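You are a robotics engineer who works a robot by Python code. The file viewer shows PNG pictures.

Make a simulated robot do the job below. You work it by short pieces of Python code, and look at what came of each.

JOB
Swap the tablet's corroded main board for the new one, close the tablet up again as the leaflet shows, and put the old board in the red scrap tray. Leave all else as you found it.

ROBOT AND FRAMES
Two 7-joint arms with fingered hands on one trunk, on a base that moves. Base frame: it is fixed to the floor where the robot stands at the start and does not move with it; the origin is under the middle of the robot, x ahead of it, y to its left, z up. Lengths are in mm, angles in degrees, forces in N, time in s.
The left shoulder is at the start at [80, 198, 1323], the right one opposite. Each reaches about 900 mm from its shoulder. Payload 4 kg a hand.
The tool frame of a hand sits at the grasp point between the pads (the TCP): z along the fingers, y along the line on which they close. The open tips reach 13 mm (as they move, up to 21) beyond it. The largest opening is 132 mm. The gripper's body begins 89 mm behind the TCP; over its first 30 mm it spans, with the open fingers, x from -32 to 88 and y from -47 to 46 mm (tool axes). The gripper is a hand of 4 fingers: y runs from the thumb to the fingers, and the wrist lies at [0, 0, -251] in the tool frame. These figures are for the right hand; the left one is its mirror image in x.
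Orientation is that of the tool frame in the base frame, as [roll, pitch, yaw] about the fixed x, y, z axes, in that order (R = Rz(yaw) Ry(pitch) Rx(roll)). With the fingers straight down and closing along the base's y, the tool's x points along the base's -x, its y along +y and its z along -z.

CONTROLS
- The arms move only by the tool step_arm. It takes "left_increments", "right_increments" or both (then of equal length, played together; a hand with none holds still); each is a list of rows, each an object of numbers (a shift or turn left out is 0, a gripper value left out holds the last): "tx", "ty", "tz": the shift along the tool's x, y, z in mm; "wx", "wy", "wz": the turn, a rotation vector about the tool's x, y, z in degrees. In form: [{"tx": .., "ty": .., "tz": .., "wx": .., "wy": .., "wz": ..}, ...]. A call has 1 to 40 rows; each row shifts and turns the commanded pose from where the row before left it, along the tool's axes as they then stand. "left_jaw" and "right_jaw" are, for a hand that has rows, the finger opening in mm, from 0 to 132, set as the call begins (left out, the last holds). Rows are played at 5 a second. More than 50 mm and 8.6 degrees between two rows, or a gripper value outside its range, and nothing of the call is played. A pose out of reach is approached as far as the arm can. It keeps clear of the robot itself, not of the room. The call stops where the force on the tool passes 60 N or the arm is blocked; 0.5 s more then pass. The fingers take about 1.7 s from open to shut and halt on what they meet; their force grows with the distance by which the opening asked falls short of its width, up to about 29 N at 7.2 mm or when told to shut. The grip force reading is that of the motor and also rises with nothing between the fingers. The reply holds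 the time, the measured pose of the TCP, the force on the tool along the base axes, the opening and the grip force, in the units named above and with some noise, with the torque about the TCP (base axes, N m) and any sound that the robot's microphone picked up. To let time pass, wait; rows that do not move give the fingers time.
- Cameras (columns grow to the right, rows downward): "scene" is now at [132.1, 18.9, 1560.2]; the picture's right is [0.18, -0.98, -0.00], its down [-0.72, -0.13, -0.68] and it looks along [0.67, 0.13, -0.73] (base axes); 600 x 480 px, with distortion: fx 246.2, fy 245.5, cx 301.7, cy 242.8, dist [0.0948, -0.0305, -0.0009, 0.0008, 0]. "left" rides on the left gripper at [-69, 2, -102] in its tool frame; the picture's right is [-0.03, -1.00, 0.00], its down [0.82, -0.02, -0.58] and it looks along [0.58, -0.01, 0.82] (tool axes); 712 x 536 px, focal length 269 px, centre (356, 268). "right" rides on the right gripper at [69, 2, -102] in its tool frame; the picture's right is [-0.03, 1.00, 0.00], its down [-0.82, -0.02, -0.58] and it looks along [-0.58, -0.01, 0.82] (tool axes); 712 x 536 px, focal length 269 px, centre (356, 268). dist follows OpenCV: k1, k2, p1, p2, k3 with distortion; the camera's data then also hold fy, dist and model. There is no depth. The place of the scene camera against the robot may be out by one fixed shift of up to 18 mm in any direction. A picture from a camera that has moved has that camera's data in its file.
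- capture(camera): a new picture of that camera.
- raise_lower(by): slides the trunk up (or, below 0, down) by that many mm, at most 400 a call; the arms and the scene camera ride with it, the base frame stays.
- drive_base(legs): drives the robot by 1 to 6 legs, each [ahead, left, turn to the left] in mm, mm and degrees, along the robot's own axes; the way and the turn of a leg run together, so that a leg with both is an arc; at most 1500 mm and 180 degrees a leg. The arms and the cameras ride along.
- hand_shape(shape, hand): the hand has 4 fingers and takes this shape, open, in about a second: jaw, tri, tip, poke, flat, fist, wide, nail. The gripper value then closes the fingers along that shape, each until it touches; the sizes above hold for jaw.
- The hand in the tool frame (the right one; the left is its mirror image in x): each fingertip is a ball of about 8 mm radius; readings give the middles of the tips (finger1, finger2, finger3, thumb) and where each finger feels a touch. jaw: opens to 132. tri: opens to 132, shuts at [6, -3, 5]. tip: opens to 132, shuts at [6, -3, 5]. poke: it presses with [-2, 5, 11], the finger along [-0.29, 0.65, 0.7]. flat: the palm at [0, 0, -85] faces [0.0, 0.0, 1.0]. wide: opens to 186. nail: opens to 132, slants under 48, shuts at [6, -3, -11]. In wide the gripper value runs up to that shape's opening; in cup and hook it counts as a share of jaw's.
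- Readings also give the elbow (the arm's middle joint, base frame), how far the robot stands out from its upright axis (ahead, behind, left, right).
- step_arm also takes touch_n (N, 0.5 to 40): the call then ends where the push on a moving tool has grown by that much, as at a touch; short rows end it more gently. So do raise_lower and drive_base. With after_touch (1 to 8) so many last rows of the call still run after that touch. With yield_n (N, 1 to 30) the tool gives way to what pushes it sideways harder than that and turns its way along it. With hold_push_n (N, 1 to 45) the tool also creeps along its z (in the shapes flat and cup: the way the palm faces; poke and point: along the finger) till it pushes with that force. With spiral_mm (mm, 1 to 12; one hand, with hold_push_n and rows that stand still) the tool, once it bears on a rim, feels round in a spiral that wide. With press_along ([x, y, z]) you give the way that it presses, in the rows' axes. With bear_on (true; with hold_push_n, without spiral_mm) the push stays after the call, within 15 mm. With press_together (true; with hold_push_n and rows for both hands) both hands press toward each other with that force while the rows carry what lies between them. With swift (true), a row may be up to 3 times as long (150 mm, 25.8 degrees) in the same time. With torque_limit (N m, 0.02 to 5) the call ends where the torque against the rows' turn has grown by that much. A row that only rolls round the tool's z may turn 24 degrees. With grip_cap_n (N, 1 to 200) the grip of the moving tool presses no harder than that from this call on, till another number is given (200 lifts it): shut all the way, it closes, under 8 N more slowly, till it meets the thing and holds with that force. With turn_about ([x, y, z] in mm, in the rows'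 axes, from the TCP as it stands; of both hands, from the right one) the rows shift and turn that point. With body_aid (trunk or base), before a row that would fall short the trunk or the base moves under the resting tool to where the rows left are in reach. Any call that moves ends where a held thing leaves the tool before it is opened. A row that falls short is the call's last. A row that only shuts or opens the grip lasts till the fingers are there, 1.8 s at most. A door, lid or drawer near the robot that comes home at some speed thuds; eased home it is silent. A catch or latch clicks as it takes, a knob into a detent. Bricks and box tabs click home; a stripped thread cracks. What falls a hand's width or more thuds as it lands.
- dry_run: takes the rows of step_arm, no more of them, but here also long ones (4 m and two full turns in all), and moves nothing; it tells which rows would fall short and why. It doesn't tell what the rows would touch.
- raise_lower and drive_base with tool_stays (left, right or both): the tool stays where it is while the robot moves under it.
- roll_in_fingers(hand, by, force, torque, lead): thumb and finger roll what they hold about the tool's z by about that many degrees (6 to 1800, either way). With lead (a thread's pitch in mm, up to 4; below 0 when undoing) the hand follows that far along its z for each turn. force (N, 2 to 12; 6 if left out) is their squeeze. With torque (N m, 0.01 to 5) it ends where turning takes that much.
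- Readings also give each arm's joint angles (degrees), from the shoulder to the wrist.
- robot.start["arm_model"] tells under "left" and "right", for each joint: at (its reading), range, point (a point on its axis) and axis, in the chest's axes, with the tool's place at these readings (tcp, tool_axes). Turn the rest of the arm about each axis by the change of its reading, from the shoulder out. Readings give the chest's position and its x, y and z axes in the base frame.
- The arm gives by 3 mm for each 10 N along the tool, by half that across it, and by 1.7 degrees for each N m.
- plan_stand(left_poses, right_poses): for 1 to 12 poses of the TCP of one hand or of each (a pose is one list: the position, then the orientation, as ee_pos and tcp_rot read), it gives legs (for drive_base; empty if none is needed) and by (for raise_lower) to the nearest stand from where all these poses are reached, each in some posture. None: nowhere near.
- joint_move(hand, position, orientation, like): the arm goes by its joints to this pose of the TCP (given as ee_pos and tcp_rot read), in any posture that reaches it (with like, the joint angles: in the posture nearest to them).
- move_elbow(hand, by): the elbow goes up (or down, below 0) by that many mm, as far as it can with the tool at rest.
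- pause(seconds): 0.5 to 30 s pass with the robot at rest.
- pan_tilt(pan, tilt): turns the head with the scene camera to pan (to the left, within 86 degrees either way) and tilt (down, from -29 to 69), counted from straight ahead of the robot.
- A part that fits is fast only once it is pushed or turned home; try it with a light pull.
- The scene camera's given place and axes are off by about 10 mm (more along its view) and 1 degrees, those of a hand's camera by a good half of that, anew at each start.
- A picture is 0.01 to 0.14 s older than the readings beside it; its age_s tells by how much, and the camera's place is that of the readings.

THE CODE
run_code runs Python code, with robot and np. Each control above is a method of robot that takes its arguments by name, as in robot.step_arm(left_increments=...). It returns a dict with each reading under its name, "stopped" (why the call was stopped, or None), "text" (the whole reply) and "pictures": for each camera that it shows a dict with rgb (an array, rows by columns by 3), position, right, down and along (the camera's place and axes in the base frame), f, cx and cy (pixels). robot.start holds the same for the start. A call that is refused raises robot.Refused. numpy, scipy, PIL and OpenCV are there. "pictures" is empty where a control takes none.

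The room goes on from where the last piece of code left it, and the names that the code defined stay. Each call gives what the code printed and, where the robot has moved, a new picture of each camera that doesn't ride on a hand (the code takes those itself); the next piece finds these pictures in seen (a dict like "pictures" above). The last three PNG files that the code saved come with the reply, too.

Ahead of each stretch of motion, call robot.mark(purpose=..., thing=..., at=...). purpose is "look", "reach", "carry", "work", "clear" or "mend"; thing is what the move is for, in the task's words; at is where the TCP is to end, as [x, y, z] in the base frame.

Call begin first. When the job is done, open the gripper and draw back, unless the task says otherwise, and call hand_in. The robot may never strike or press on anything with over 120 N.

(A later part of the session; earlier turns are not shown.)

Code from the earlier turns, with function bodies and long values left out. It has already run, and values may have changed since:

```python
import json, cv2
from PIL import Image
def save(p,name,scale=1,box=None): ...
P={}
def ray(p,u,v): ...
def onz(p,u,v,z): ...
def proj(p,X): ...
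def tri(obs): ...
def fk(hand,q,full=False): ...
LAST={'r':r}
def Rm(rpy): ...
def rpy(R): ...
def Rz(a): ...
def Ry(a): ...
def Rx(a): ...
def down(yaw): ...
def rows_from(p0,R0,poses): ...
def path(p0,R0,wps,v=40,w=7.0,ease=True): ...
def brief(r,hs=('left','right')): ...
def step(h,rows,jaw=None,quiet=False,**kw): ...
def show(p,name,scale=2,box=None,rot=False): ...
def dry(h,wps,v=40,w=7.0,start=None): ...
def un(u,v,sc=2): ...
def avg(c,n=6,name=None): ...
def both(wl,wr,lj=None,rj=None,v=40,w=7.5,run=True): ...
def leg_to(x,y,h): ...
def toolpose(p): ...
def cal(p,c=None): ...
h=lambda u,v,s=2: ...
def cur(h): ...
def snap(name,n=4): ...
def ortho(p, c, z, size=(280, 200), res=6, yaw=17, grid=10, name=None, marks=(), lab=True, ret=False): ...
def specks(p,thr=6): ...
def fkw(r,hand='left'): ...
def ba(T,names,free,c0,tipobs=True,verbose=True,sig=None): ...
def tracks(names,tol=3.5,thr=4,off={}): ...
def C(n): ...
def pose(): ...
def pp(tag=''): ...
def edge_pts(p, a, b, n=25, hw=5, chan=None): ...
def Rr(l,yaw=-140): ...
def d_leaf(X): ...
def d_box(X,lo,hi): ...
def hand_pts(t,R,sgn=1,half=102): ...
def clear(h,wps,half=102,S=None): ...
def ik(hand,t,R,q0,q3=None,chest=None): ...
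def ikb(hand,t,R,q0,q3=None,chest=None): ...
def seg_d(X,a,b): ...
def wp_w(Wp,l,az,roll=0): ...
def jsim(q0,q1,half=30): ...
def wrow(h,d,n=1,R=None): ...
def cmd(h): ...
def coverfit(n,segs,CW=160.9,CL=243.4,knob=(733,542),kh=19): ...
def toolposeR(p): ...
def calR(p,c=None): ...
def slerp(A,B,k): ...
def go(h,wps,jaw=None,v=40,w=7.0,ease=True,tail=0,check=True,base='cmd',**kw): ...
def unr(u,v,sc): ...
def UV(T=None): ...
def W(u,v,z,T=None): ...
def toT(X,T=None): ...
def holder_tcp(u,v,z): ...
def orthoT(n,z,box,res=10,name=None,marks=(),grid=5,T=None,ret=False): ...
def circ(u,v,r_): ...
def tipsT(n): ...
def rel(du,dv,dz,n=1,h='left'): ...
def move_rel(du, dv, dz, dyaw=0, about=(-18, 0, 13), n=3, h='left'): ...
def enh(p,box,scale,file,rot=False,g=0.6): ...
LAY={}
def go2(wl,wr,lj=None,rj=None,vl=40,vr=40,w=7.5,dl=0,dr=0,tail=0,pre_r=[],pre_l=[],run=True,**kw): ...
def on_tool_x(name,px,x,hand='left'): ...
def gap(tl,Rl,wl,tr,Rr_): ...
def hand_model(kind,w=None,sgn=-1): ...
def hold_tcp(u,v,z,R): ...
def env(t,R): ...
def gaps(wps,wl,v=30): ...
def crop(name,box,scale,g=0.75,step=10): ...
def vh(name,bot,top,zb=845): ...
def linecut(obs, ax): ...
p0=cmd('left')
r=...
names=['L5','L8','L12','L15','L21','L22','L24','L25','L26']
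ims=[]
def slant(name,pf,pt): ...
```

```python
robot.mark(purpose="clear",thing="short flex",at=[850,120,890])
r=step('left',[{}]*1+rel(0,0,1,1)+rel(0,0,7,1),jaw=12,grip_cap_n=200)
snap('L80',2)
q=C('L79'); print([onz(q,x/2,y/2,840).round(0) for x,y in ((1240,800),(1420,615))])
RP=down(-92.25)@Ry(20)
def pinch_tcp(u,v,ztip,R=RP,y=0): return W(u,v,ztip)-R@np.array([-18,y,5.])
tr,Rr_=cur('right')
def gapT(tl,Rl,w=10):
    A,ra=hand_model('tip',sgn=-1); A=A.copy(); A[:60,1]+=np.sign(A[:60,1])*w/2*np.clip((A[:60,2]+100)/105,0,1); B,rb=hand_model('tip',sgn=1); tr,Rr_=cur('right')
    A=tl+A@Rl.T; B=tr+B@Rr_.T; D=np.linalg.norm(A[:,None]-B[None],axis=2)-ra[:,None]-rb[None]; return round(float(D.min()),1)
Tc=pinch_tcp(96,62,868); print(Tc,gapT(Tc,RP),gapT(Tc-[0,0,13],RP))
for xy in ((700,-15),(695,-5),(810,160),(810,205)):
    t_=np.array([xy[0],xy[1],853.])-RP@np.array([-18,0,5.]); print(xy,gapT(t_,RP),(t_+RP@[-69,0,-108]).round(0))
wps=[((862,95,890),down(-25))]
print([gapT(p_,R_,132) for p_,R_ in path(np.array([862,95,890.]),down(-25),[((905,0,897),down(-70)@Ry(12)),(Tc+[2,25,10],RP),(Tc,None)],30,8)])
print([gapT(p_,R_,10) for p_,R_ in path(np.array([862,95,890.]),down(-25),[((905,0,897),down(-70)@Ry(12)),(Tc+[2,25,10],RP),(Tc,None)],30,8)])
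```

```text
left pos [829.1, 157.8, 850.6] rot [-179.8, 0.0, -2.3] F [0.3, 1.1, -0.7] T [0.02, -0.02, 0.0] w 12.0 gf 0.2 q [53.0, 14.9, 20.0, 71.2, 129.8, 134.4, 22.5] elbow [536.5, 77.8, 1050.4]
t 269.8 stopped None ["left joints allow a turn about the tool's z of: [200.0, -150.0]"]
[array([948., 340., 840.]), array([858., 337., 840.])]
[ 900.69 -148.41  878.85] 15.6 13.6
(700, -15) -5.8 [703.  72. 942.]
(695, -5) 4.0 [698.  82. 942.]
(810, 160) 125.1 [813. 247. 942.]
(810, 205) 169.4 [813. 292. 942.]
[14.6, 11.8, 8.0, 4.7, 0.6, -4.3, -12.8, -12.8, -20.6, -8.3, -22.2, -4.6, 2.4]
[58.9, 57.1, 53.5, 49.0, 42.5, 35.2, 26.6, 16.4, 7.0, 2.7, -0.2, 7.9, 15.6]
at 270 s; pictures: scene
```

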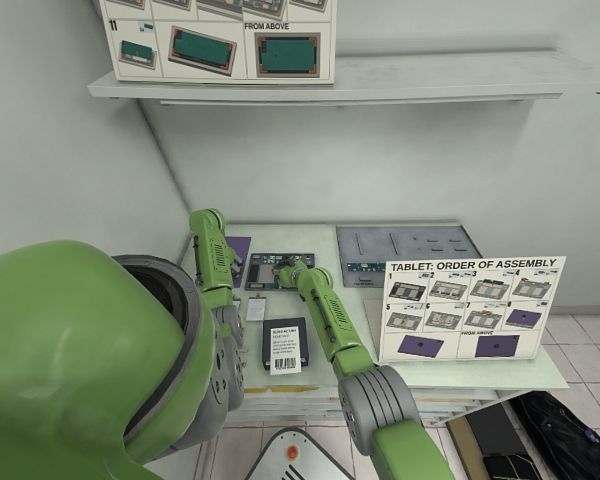

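```python
robot.mark(purpose="reach",thing="top speaker",at=list(pinch_tcp(-97,62,855.5)))
p0=cmd('left')
r=go('left',[(p0+[3,-5,22],down(-8)),((850,115,893),down(-35))],v=36,w=8.4)
r=robot.hand_shape(shape='tip',hand='left'); LAST['r']=r; brief(r,('left',))
Ts=pinch_tcp(-97,61.5,866)
wps=[(Ts+[-8,14,14],down(-85)@Ry(17)),(Ts,RP)]
print([gapT(p_,R_,w_) for (p_,R_),w_ in zip(path(cmd('left'),cur('left')[1],wps,36,8.4),[132,132,116,100,85,70,55,40,25,10,10,10,10])])
r=go('left',wps,v=36,w=8.4,jaw=8,tail=1)
snap('L81'); print(P['L81']['tips'],tipsT('L81')); show(P['L81'],'a.png',2)
orthoT('L81',847.9,(-130,-50,30,90),14,'c.png',grid=5)
```

```text
left pos [849.8, 116.0, 894.3] rot [179.8, 0.2, -35.1] F [-0.3, -0.4, 0.1] T [0.0, -0.02, 0.01] w 12.0 gf 0.0 q [47.7, 14.4, 29.9, 65.9, 123.7, 143.0, -11.2] elbow [557.3, 63.9, 1072.0]
t 271.5 stopped None ["left joints allow a turn about the tool's z of: [170.0, -190.0]"]
left pos [850.2, 116.5, 894.0] rot [179.8, 0.1, -35.0] F [0.5, 0.1, 0.4] T [-0.01, 0.01, 0.02] w 123.5 gf 0.1 q [47.7, 14.5, 29.7, 65.9, 123.9, 142.8, -11.0] elbow [557.3, 63.9, 1072.0]
t 272.4 stopped None []
[32.5, 32.6, 37.4, 40.9, 42.8, 43.6, 43.9, 44.5, 46.0]
left pos [909.2, 43.4, 876.3] rot [-179.7, -20.4, -92.0] F [0.9, -1.1, 0.5] T [0.01, -0.02, -0.06] w 10.7 gf 0.1 q [48.2, 31.0, 18.5, 48.6, 155.4, 126.8, -53.8] elbow [606.8, 74.6, 1107.2]
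t 275.1 stopped None ["left joints allow a turn about the tool's z of: [120.0, -220.0]"]
[[-17.5   4.2   1.7]
 [ 17.8   6.4   2.8]
 [ 17.7  -6.8   3.1]
 [-19.  -12.5   3. ]] [[-96.32  57.6  868.61]
 [-62.82  55.55 879.83]
 [-62.91  68.75 879.61]
 [-97.39  74.3  866.99]]
at 275 s; pictures: scene, a.png, c.png
```

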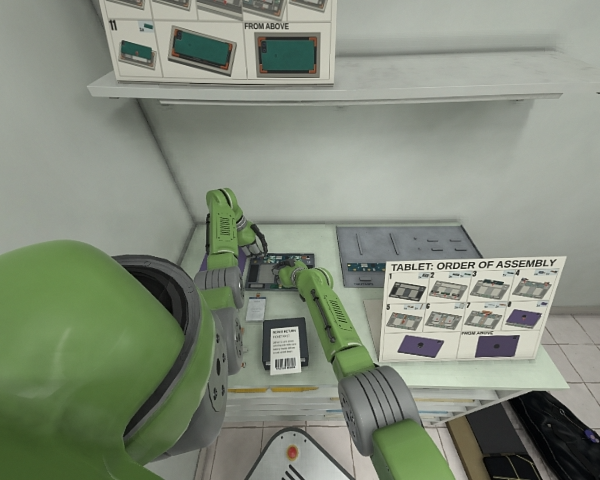

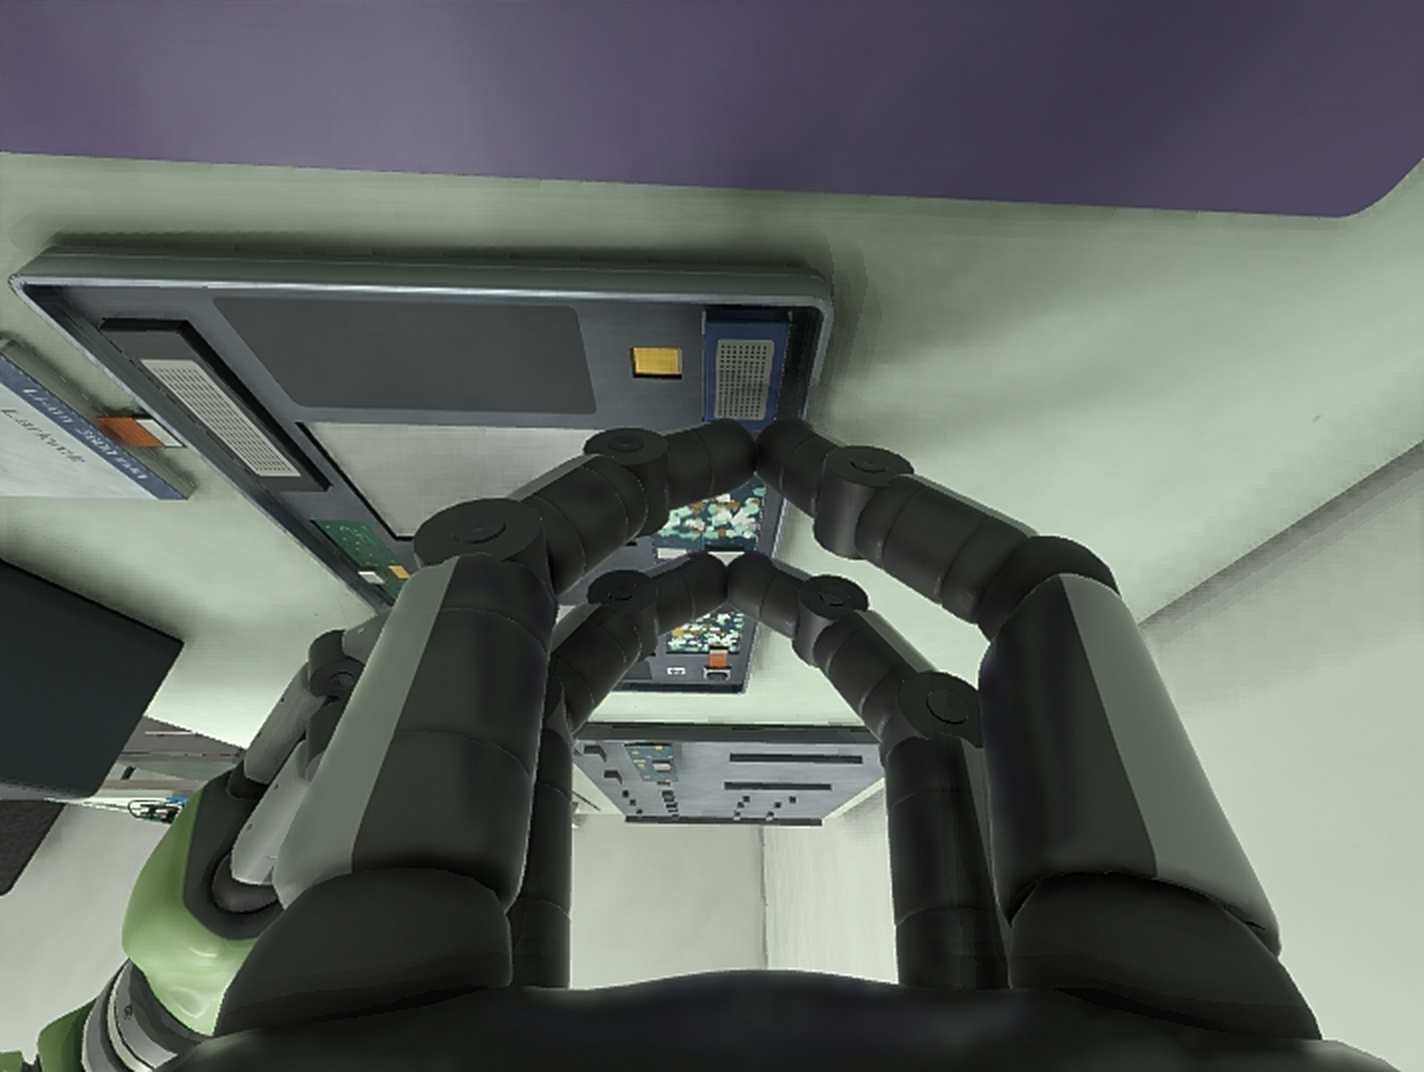

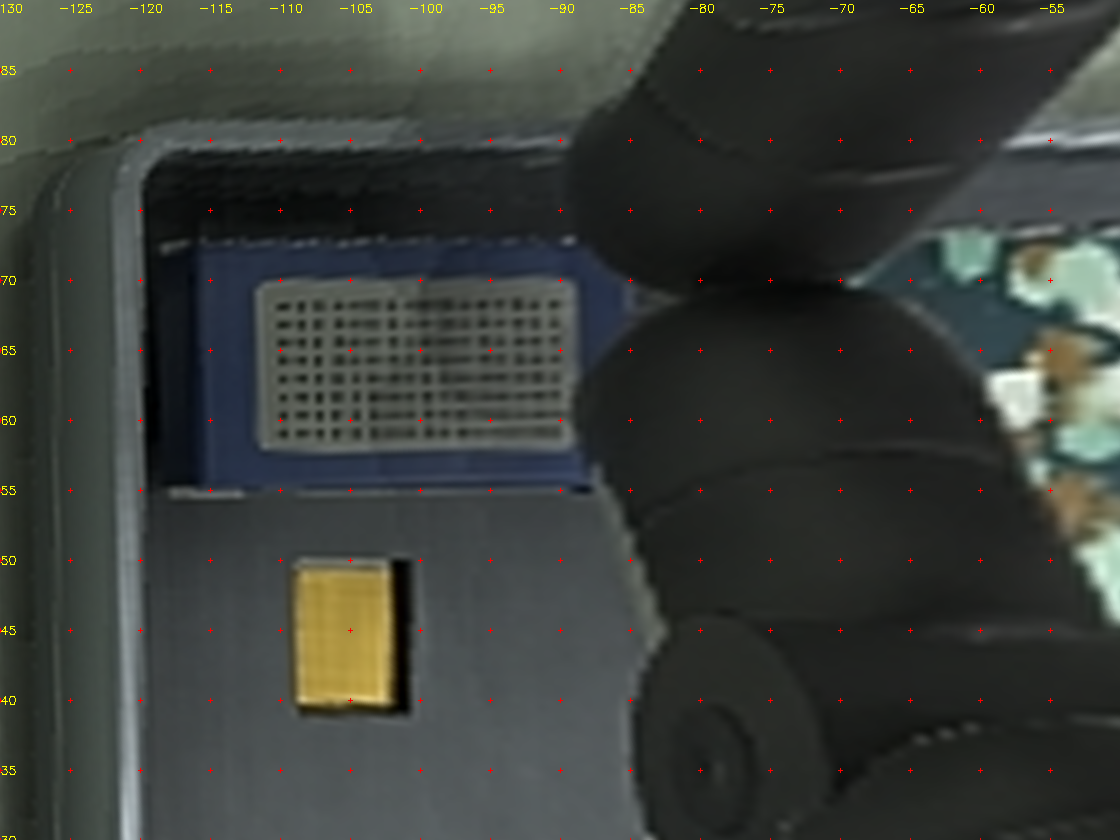

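```python
print(LAST['r']['text'][:700])
r=step('left',rel(-1,0,-4,2)+[{}],jaw=14)
snap('L82'); print(P['L82']['tips'],tipsT('L82')); show(P['L82'],'a.png',2)
orthoT('L82',847.9,(-130,-50,30,90),14,'c.png',grid=5)
```

```text
time_s: 275.1
left_ee_pos: [909.2, 43.4, 876.3]
left_tcp_rot: [-179.7, -20.4, -92.0]
left_ft_force: [0.9, -1.1, 0.5]
left_ft_torque: [0.01, -0.02, -0.06]
left_grip_width: 10.7
left_grip_force: 0.1
left_shape: tip
left_fingertips: [[-17.5, 4.2, 1.7], [17.8, 6.4, 2.8], [17.7, -6.8, 3.1], [-19.0, -12.5, 3.0]]
left_joint angles: [48.2, 31.0, 18.5, 48.6, 155.4, 126.8, -53.8]
left_elbow: [606.8, 74.6, 1107.2]
right_ee_pos: [832.5, -37.3, 871.7]
right_tcp_rot: [179.8, 50.4, -147.9]
right_ft_force: [-4.6, 0.3, 17.5]
right_still pressing with: 18
right_ft_torque: [-0.03, 0.16, -0.01]
right_grip_width: 0.2
right_grip_force: 6.0
right_shape: tip
right_fingertips: [[18.5, 4.4, 3.9], [-18.0, 6.2, 5.9], [
left pos [907.6, 44.9, 870.7] rot [-179.7, -20.4, -92.0] F [0.1, 0.0, 0.2] T [0.02, 0.02, -0.01] w 14.6 gf 0.0 q [48.4, 31.3, 17.7, 48.2, 156.1, 125.7, -53.6] elbow [607.0, 78.4, 1104.9]
t 275.9 stopped None ["left joints allow a turn about the tool's z of: [120.0, -220.0]"]
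[[-17.9  14.7   5.5]
 [ 17.6  15.    4.7]
 [ 18.7 -15.2   4.6]
 [-19.6 -14.7   5.5]] [[ -98.24   49.3   858.41]
 [ -65.24   49.09  871.52]
 [ -64.42   79.3   872.21]
 [-100.     78.69  858.02]]
at 276 s; pictures: scene, a.png, c.png
```

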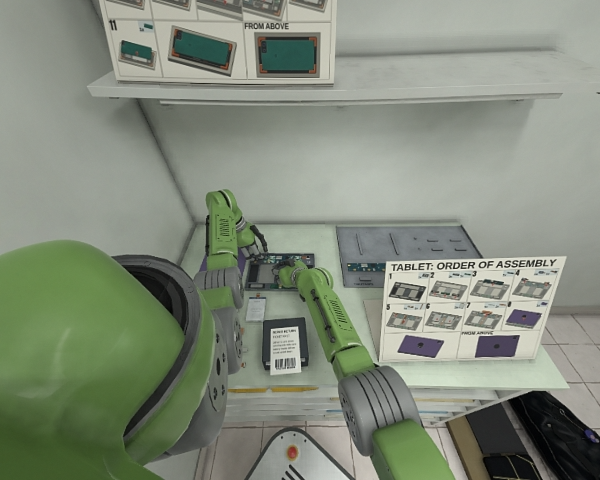

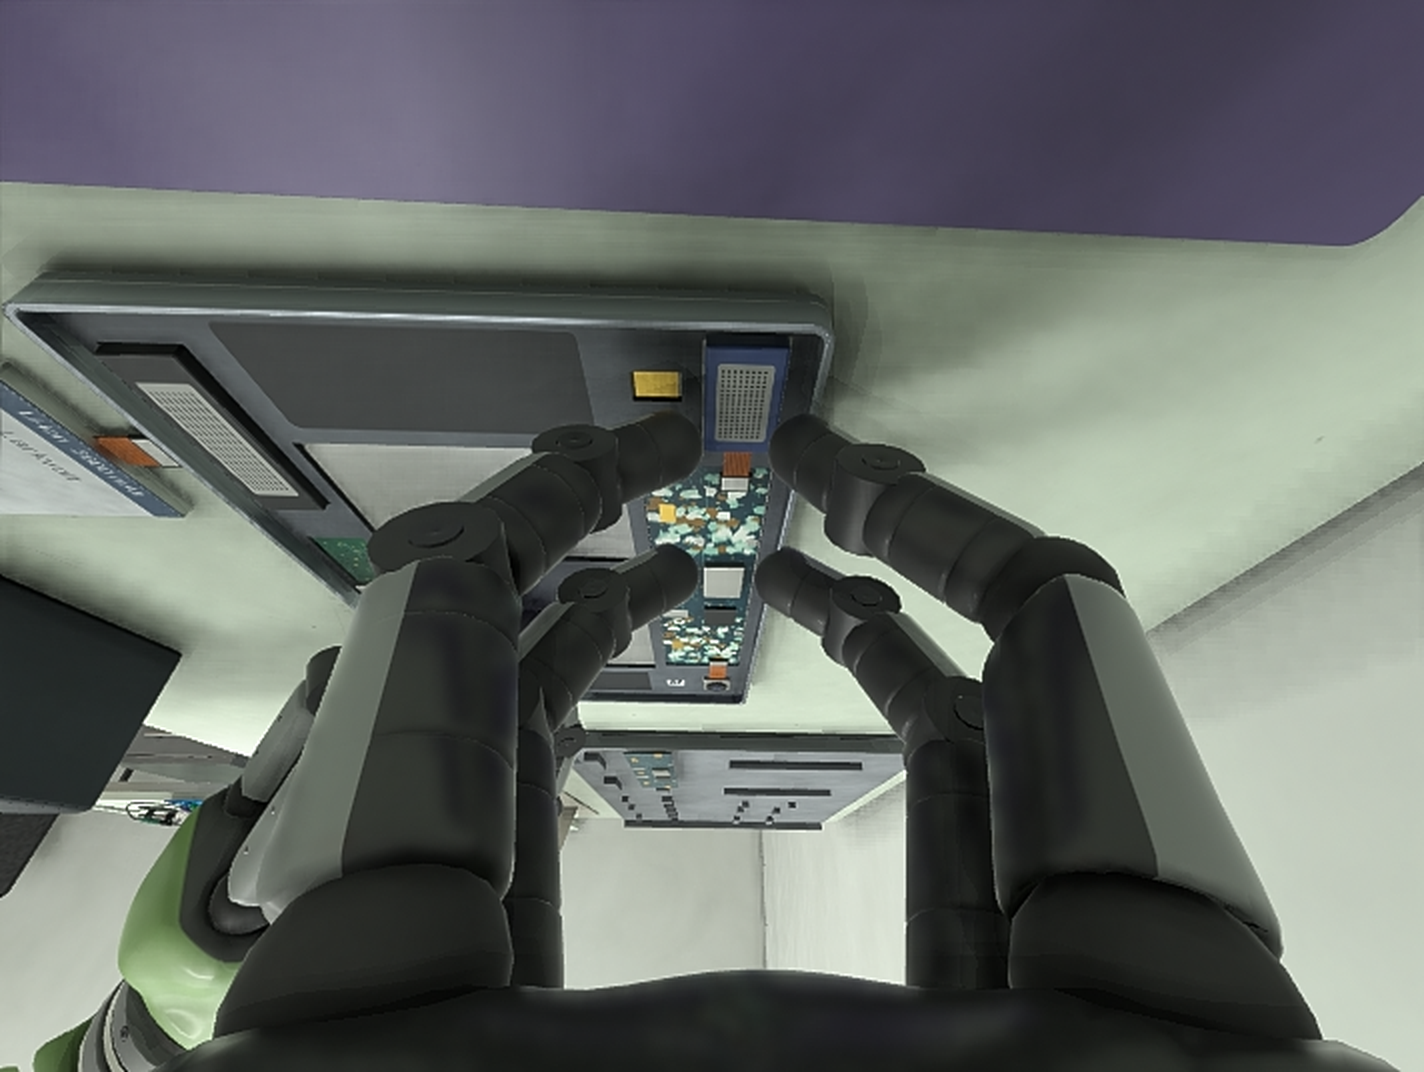

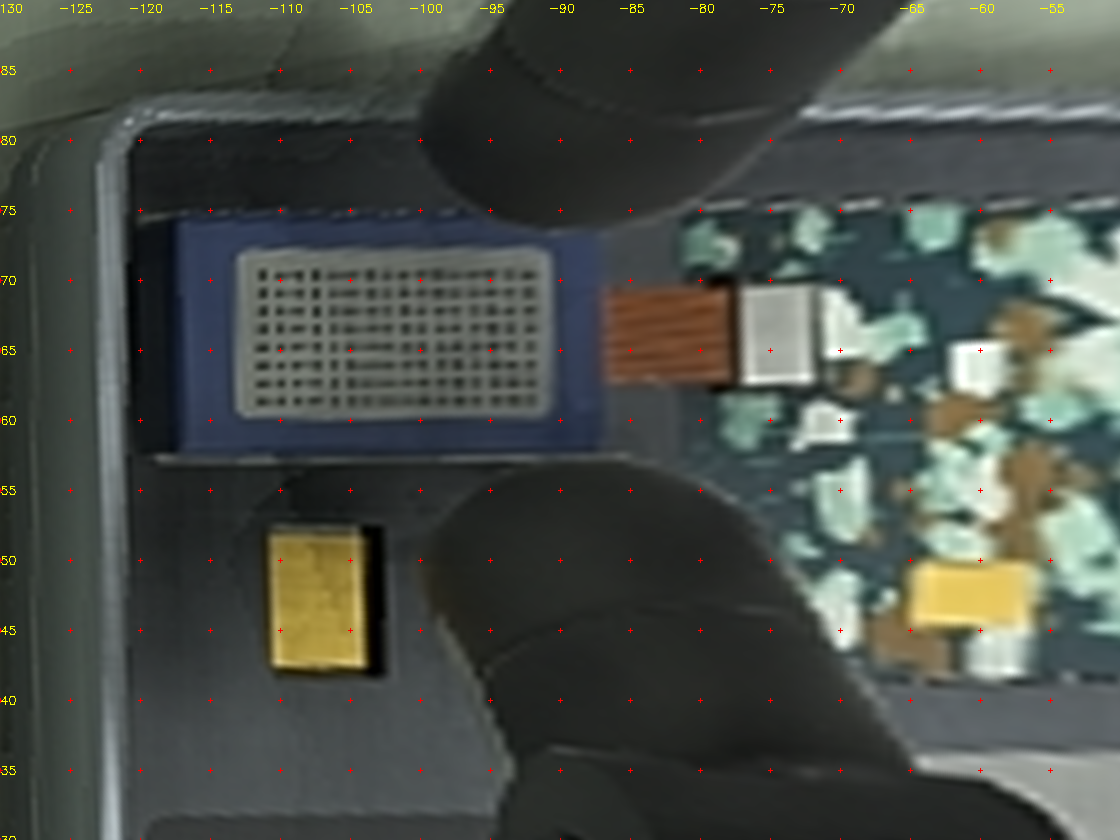

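```python
P['spk_ref']=P['L82']
DNL=list(cur('left')[1].T@np.array([0,0,-1.]))
r=step('left',rel(0,-0.8,-1,1)+[{}]*4,jaw=9.5,hold_push_n=9,press_along=DNL); print(r['left_fingertips'],r.get('left_touch'))
snap('L83'); print(tipsT('L83'))
orthoT('L83',847.9,(-130,-50,30,90),14,'c.png',grid=5); enh(P['L83'],(290,150,450,270),8,'a.png',g=0.7)
```

```text
left pos [909.1, 46.1, 866.0] rot [-179.2, -19.8, -92.3] F [1.4, 0.4, 8.0] T [0.16, -0.08, -0.02] w 9.8 gf 1.0 q [48.3, 31.6, 16.8, 47.9, 156.7, 123.7, -52.9] elbow [605.3, 75.9, 1104.8]
t 277.4 stopped None ["left joints allow a turn about the tool's z of: [120.0, -220.0]"]
[[-18.1, 4.0, 1.0], [18.0, 8.7, 3.8], [17.8, -9.3, 4.6], [-18.9, -10.0, 4.6]] [[-21.7, 0.0, 8.2], None, None, [-19.7, -8.2, 8.7]]
[[-100.56   58.03  858.8 ]
 [ -65.62   53.36  868.31]
 [ -65.6    71.36  867.69]
 [-100.14   72.08  855.3 ]]
at 277 s; pictures: scene, c.png, a.png
```

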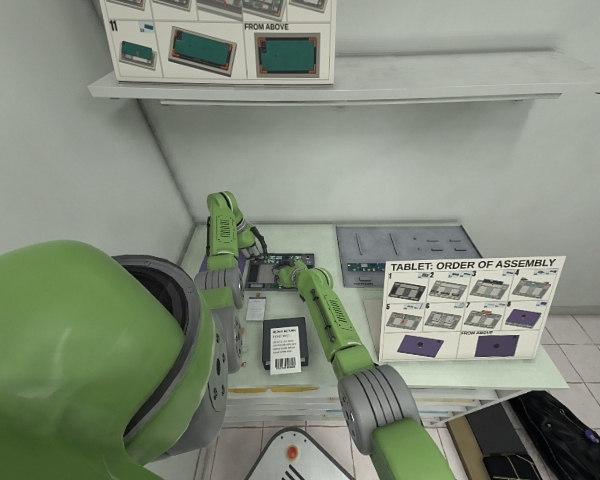

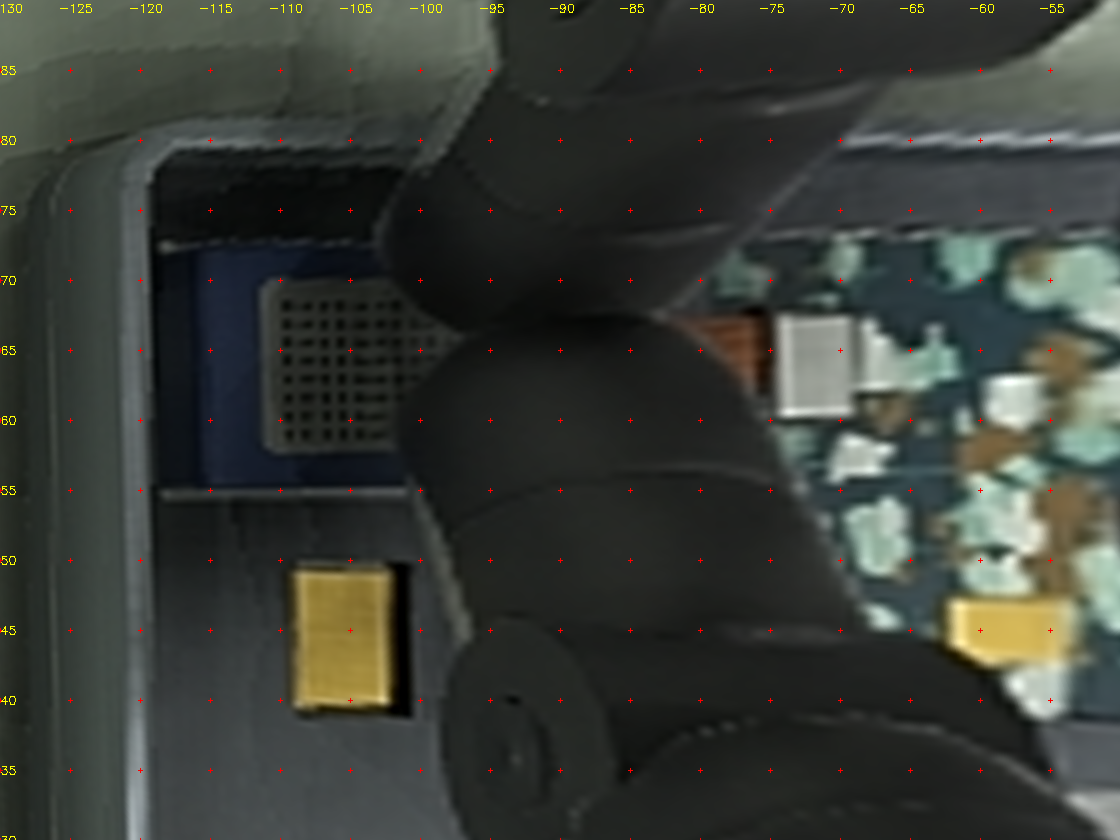

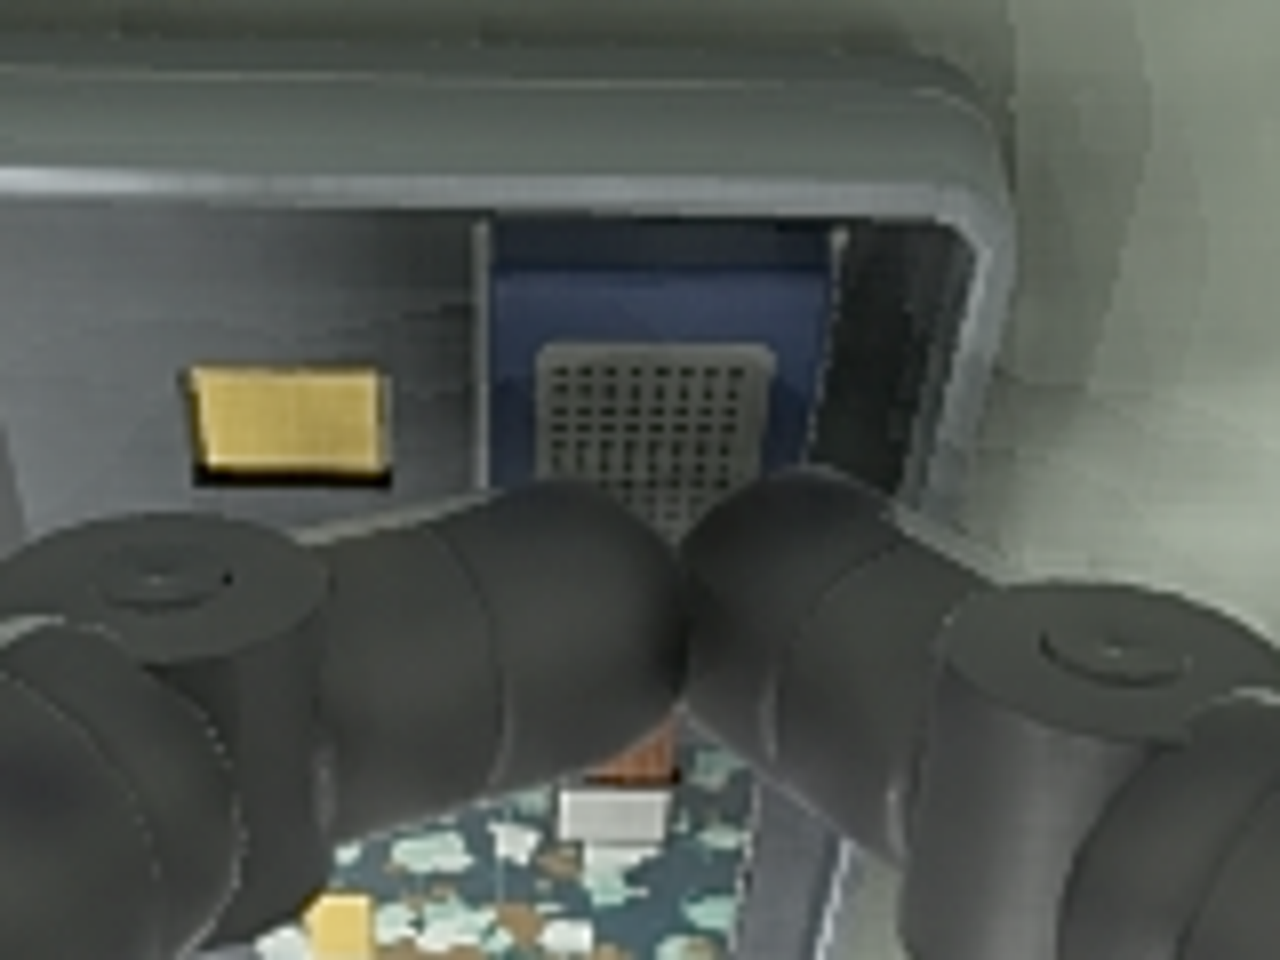

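```python
robot.mark(purpose="mend",thing="top speaker",at=list(pinch_tcp(-96,62,855.5)))
rows=rel(0,0,6,1)+[dict(x,wx=1.5) for x in rel(3,-1,0,2)]
r=step('left',rows,jaw=14); print(r['left_fingertips'],r.get('left_touch'))
DNL=list(cur('left')[1].T@np.array([0,0,-1.]))
r=step('left',[{}]*6,hold_push_n=10,press_along=DNL); print(r['left_fingertips'],r.get('left_touch'))
snap('L84'); print(tipsT('L84'))
orthoT('L84',847.9,(-130,-50,30,90),14,'c.png',grid=5); enh(P['L84'],(290,150,450,270),8,'a.png',g=0.7)
```

```text
left pos [906.7, 40.8, 868.0] rot [-176.6, -20.2, -92.2] F [-1.9, -0.7, 1.0] T [0.03, -0.03, 0.01] w 13.8 gf 0.1 q [48.2, 27.1, 19.0, 53.0, 157.7, 123.5, -51.5] elbow [591.7, 71.3, 1089.7]
t 278.5 stopped None ["left joints allow a turn about the tool's z of: [120.0, -220.0]"]
[[-18.7, 15.6, 5.3], [18.3, 14.5, 4.7], [18.2, -14.2, 5.2], [-17.7, -15.0, 4.9]] [None, None, None, [-23.0, -17.7, 10.8]]
left pos [905.9, 40.9, 866.4] rot [-176.5, -20.0, -92.1] F [-3.6, -1.4, 9.7] T [0.13, 0.06, 0.11] w 13.9 gf 0.0 q [48.2, 27.3, 18.7, 52.8, 157.9, 122.9, -51.2] elbow [591.7, 71.3, 1089.7]
t 280.0 stopped None ["left joints allow a turn about the tool's z of: [120.0, -220.0]"]
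[[-18.7, 15.6, 5.3], [18.3, 14.5, 4.7], [18.2, -14.2, 5.2], [-18.5, -14.1, 5.0]] [[-22.9, 13.3, 14.4], None, None, [-23.4, -18.8, 10.6]]
[[-95.66  44.86 855.04]
 [-61.09  46.04 868.25]
 [-61.71  74.72 869.37]
 [-96.29  74.48 857.08]]
at 280 s; pictures: scene, c.png, a.png
```

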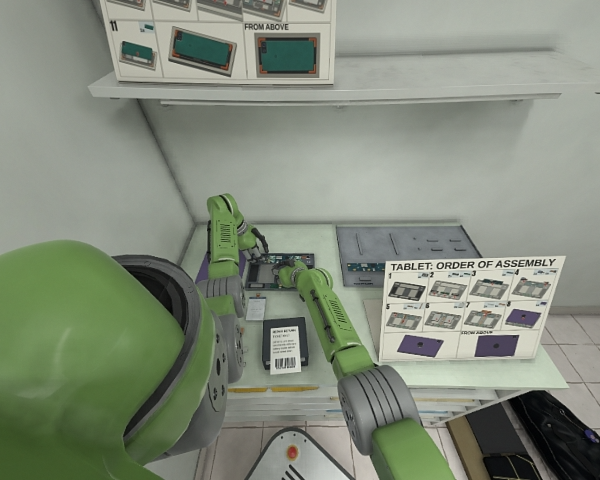

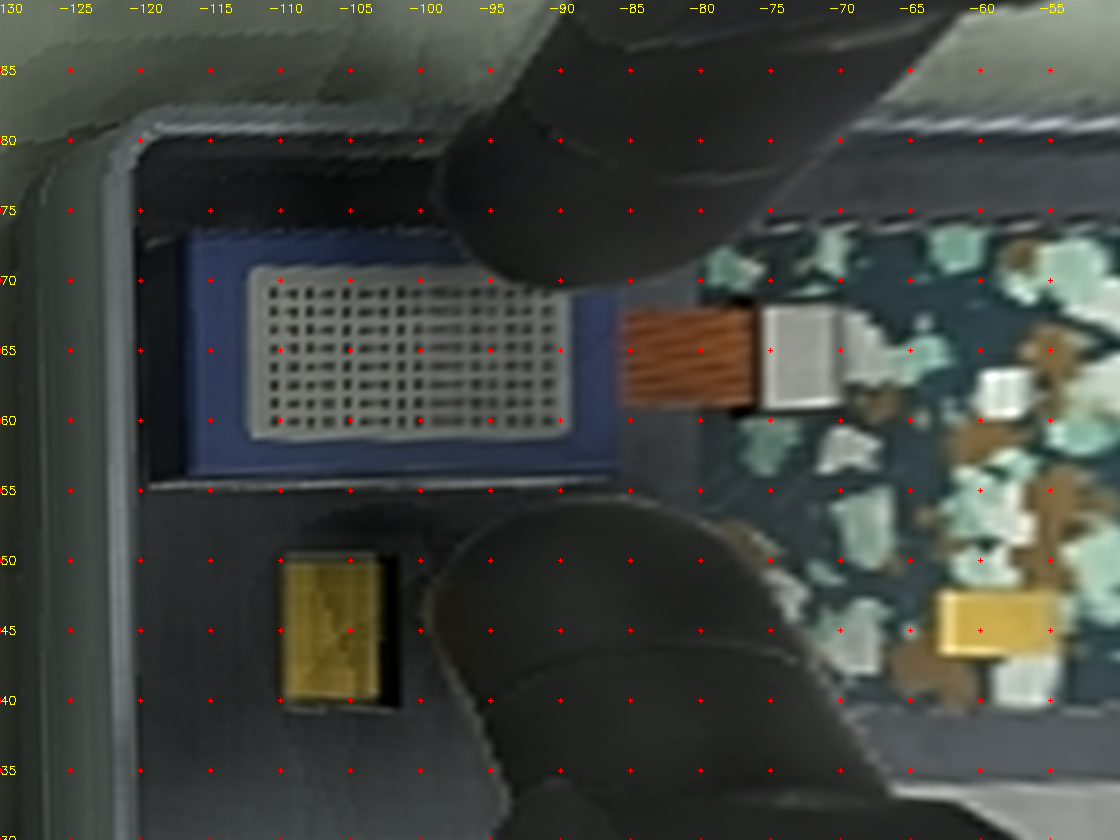

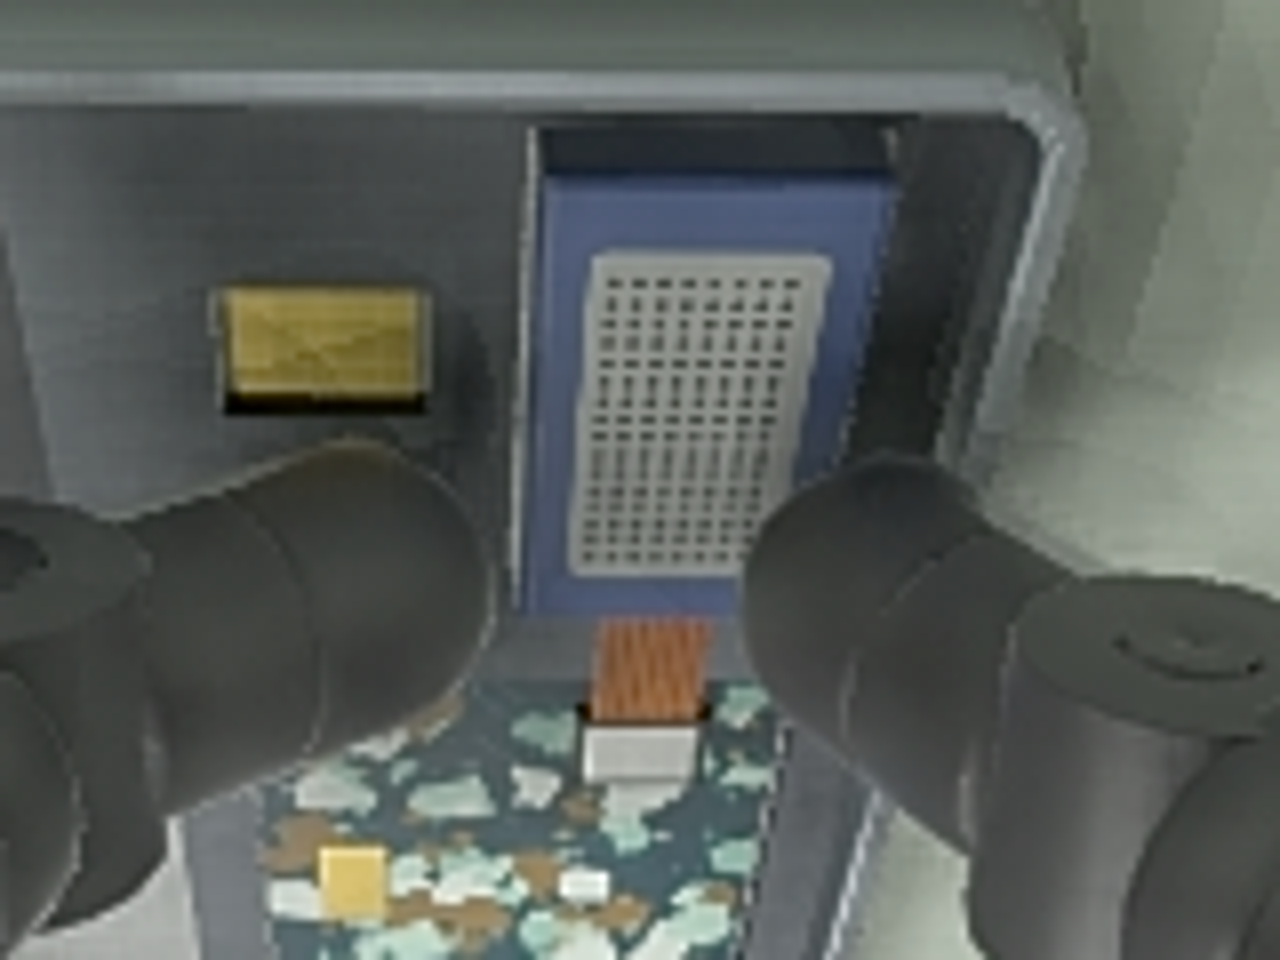

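```python
robot.mark(purpose="reach",thing="top speaker",at=list(pinch_tcp(-96,62,855.5)))
r=step('left',[{}]*6,jaw=0,hold_push_n=7,press_along=DNL,grip_cap_n=7); print(r['left_fingertips'],r.get('left_touch'))
snap('L85'); print(tipsT('L85'))
t_,R_=toolpose(P['L85']); print([None if x is None else toT(t_+R_@np.array(x)).round(1) for x in r['left_touch']] if r.get('left_touch') else None)
orthoT('L85',847.9,(-130,-50,30,90),14,'c.png',grid=5); enh(P['L85'],(290,150,450,270),8,'a.png',g=0.7)
```

```text
left pos [906.3, 42.4, 866.8] rot [-176.4, -19.9, -92.2] F [-0.7, 1.6, 6.3] T [0.11, 0.03, 0.02] w 0.0 gf 6.5 q [48.2, 27.3, 18.7, 52.8, 157.9, 122.8, -51.3] elbow [591.7, 71.3, 1089.7]
t 281.4 stopped None ["left joints allow a turn about the tool's z of: [120.0, -220.0]"]
[[-17.8, 9.2, 5.3], [17.2, 6.1, 5.4], [18.1, -6.5, 5.1], [-17.4, -10.8, 6.1]] [[-21.2, 6.9, 11.6], None, None, [-18.7, -11.5, 13.8]]
[[-94.72  52.34 855.2 ]
 [-61.82  55.42 867.15]
 [-61.34  67.97 868.5 ]
 [-94.49  72.35 855.79]]
[array([-95.8,  55. , 848.3]), None, None, array([-93.1,  73.5, 848.2])]
at 281 s; pictures: scene, c.png, a.png
```

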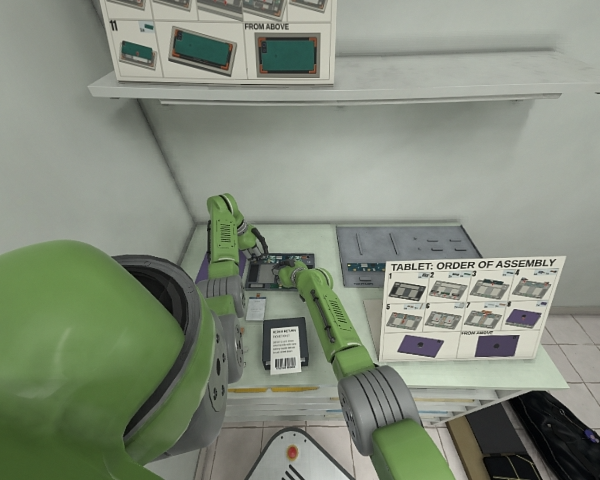

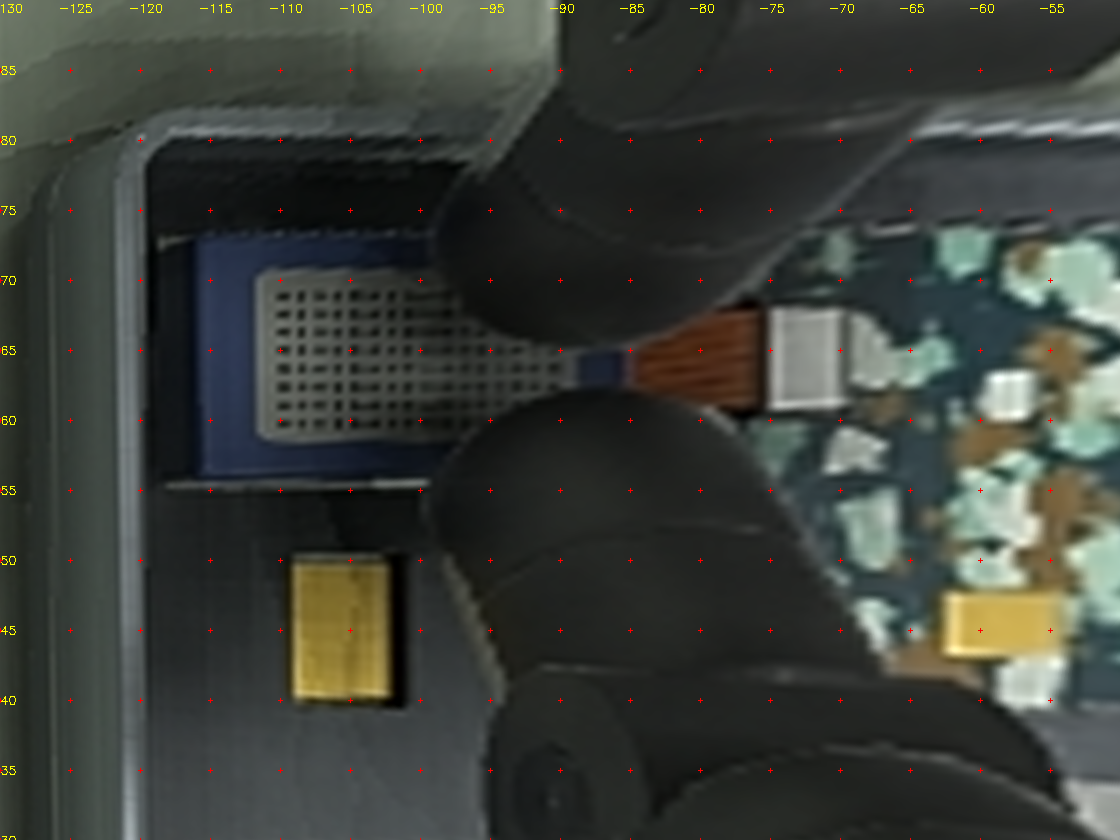

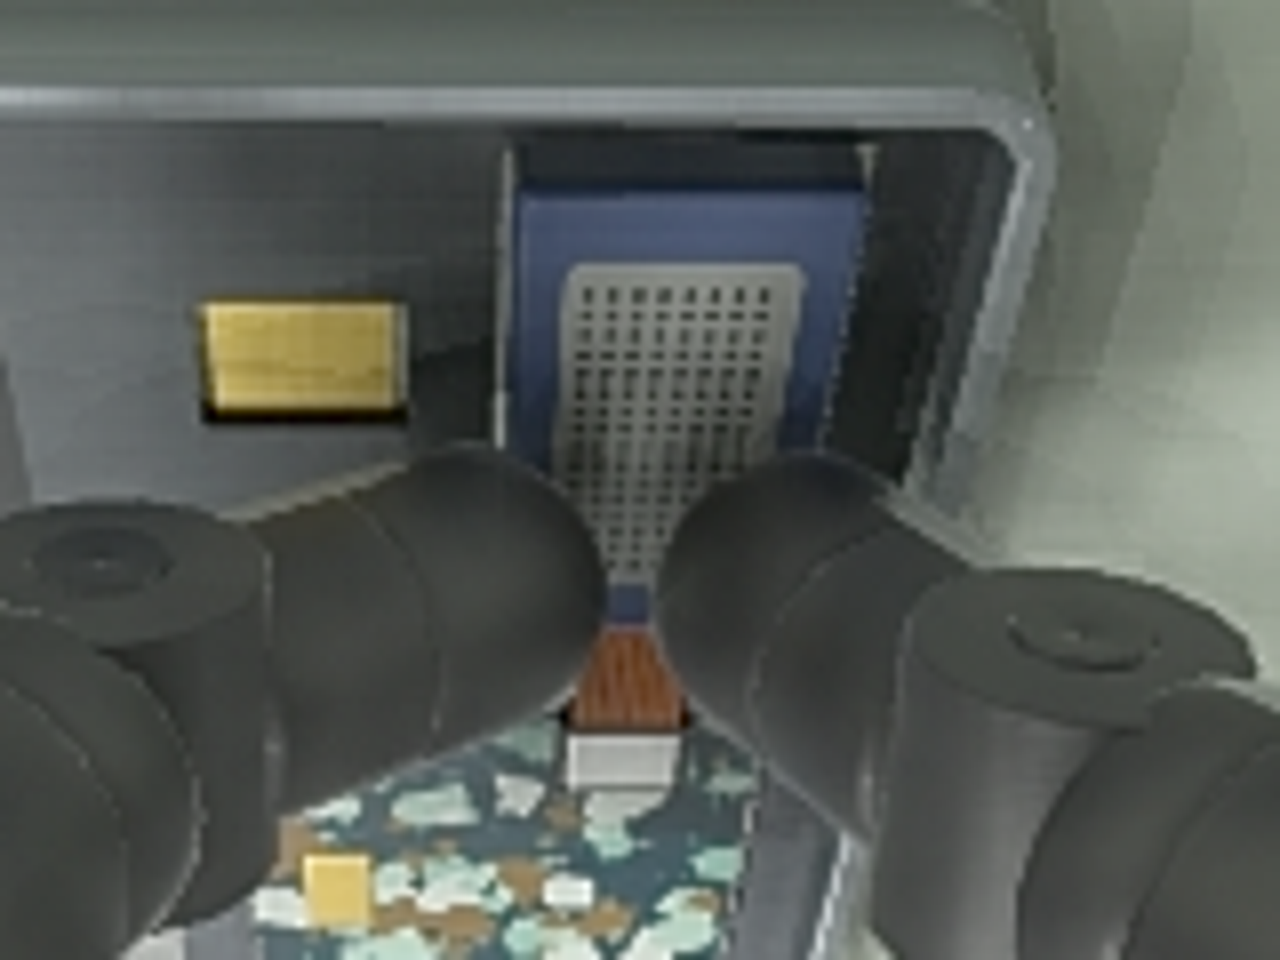

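```python
r=step('left',[{}]*3,jaw=0,hold_push_n=7,press_along=DNL,grip_cap_n=16); print(r['left_fingertips'],r.get('left_touch'))
robot.mark(purpose="work",thing="top speaker",at=list(pinch_tcp(-96,62,863)))
r=step('left',rel(0,0,3,2)+rel(0,0,5,3)+[{}]); print(r['left_fingertips'],r.get('left_touch'))
snap('L86'); print(tipsT('L86'))
enh(P['L86'],(290,130,450,270),7,'a.png',g=0.7)
```

```text
left pos [906.2, 42.4, 866.8] rot [-176.4, -19.9, -92.2] F [-0.1, 0.8, 7.5] T [0.09, 0.04, 0.0] w 0.0 gf 15.8 q [48.2, 27.3, 18.7, 52.8, 157.9, 122.8, -51.2] elbow [591.7, 71.3, 1089.7]
t 282.2 stopped None ["left joints allow a turn about the tool's z of: [120.0, -220.0]"]
[[-18.4, 8.0, 5.3], [18.5, 5.1, 5.0], [17.3, -4.6, 4.4], [-17.4, -10.8, 6.1]] [[-20.8, 6.8, 13.0], None, None, [-18.6, -11.0, 14.2]]
left pos [906.2, 41.5, 870.7] rot [-176.5, -20.1, -92.2] F [-0.3, 0.0, 0.3] T [0.0, 0.01, -0.04] w 0.0 gf 7.5 q [48.3, 26.9, 19.5, 53.2, 157.2, 124.3, -51.9] elbow [591.6, 74.1, 1090.4]
t 283.7 stopped None ["left joints allow a turn about the tool's z of: [120.0, -220.0]", 'heard: pop']
[[-17.6, 8.5, 4.9], [18.5, 5.1, 5.0], [17.3, -4.6, 4.4], [-18.3, -9.7, 6.0]] [[-20.3, 6.6, 13.4], None, None, [-20.9, -10.1, 14.1]]
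[[-94.64  52.02 859.22]
 [-60.75  55.38 871.68]
 [-62.27  65.03 872.38]
 [-95.27  70.25 858.97]]
at 284 s; pictures: scene, a.png
```

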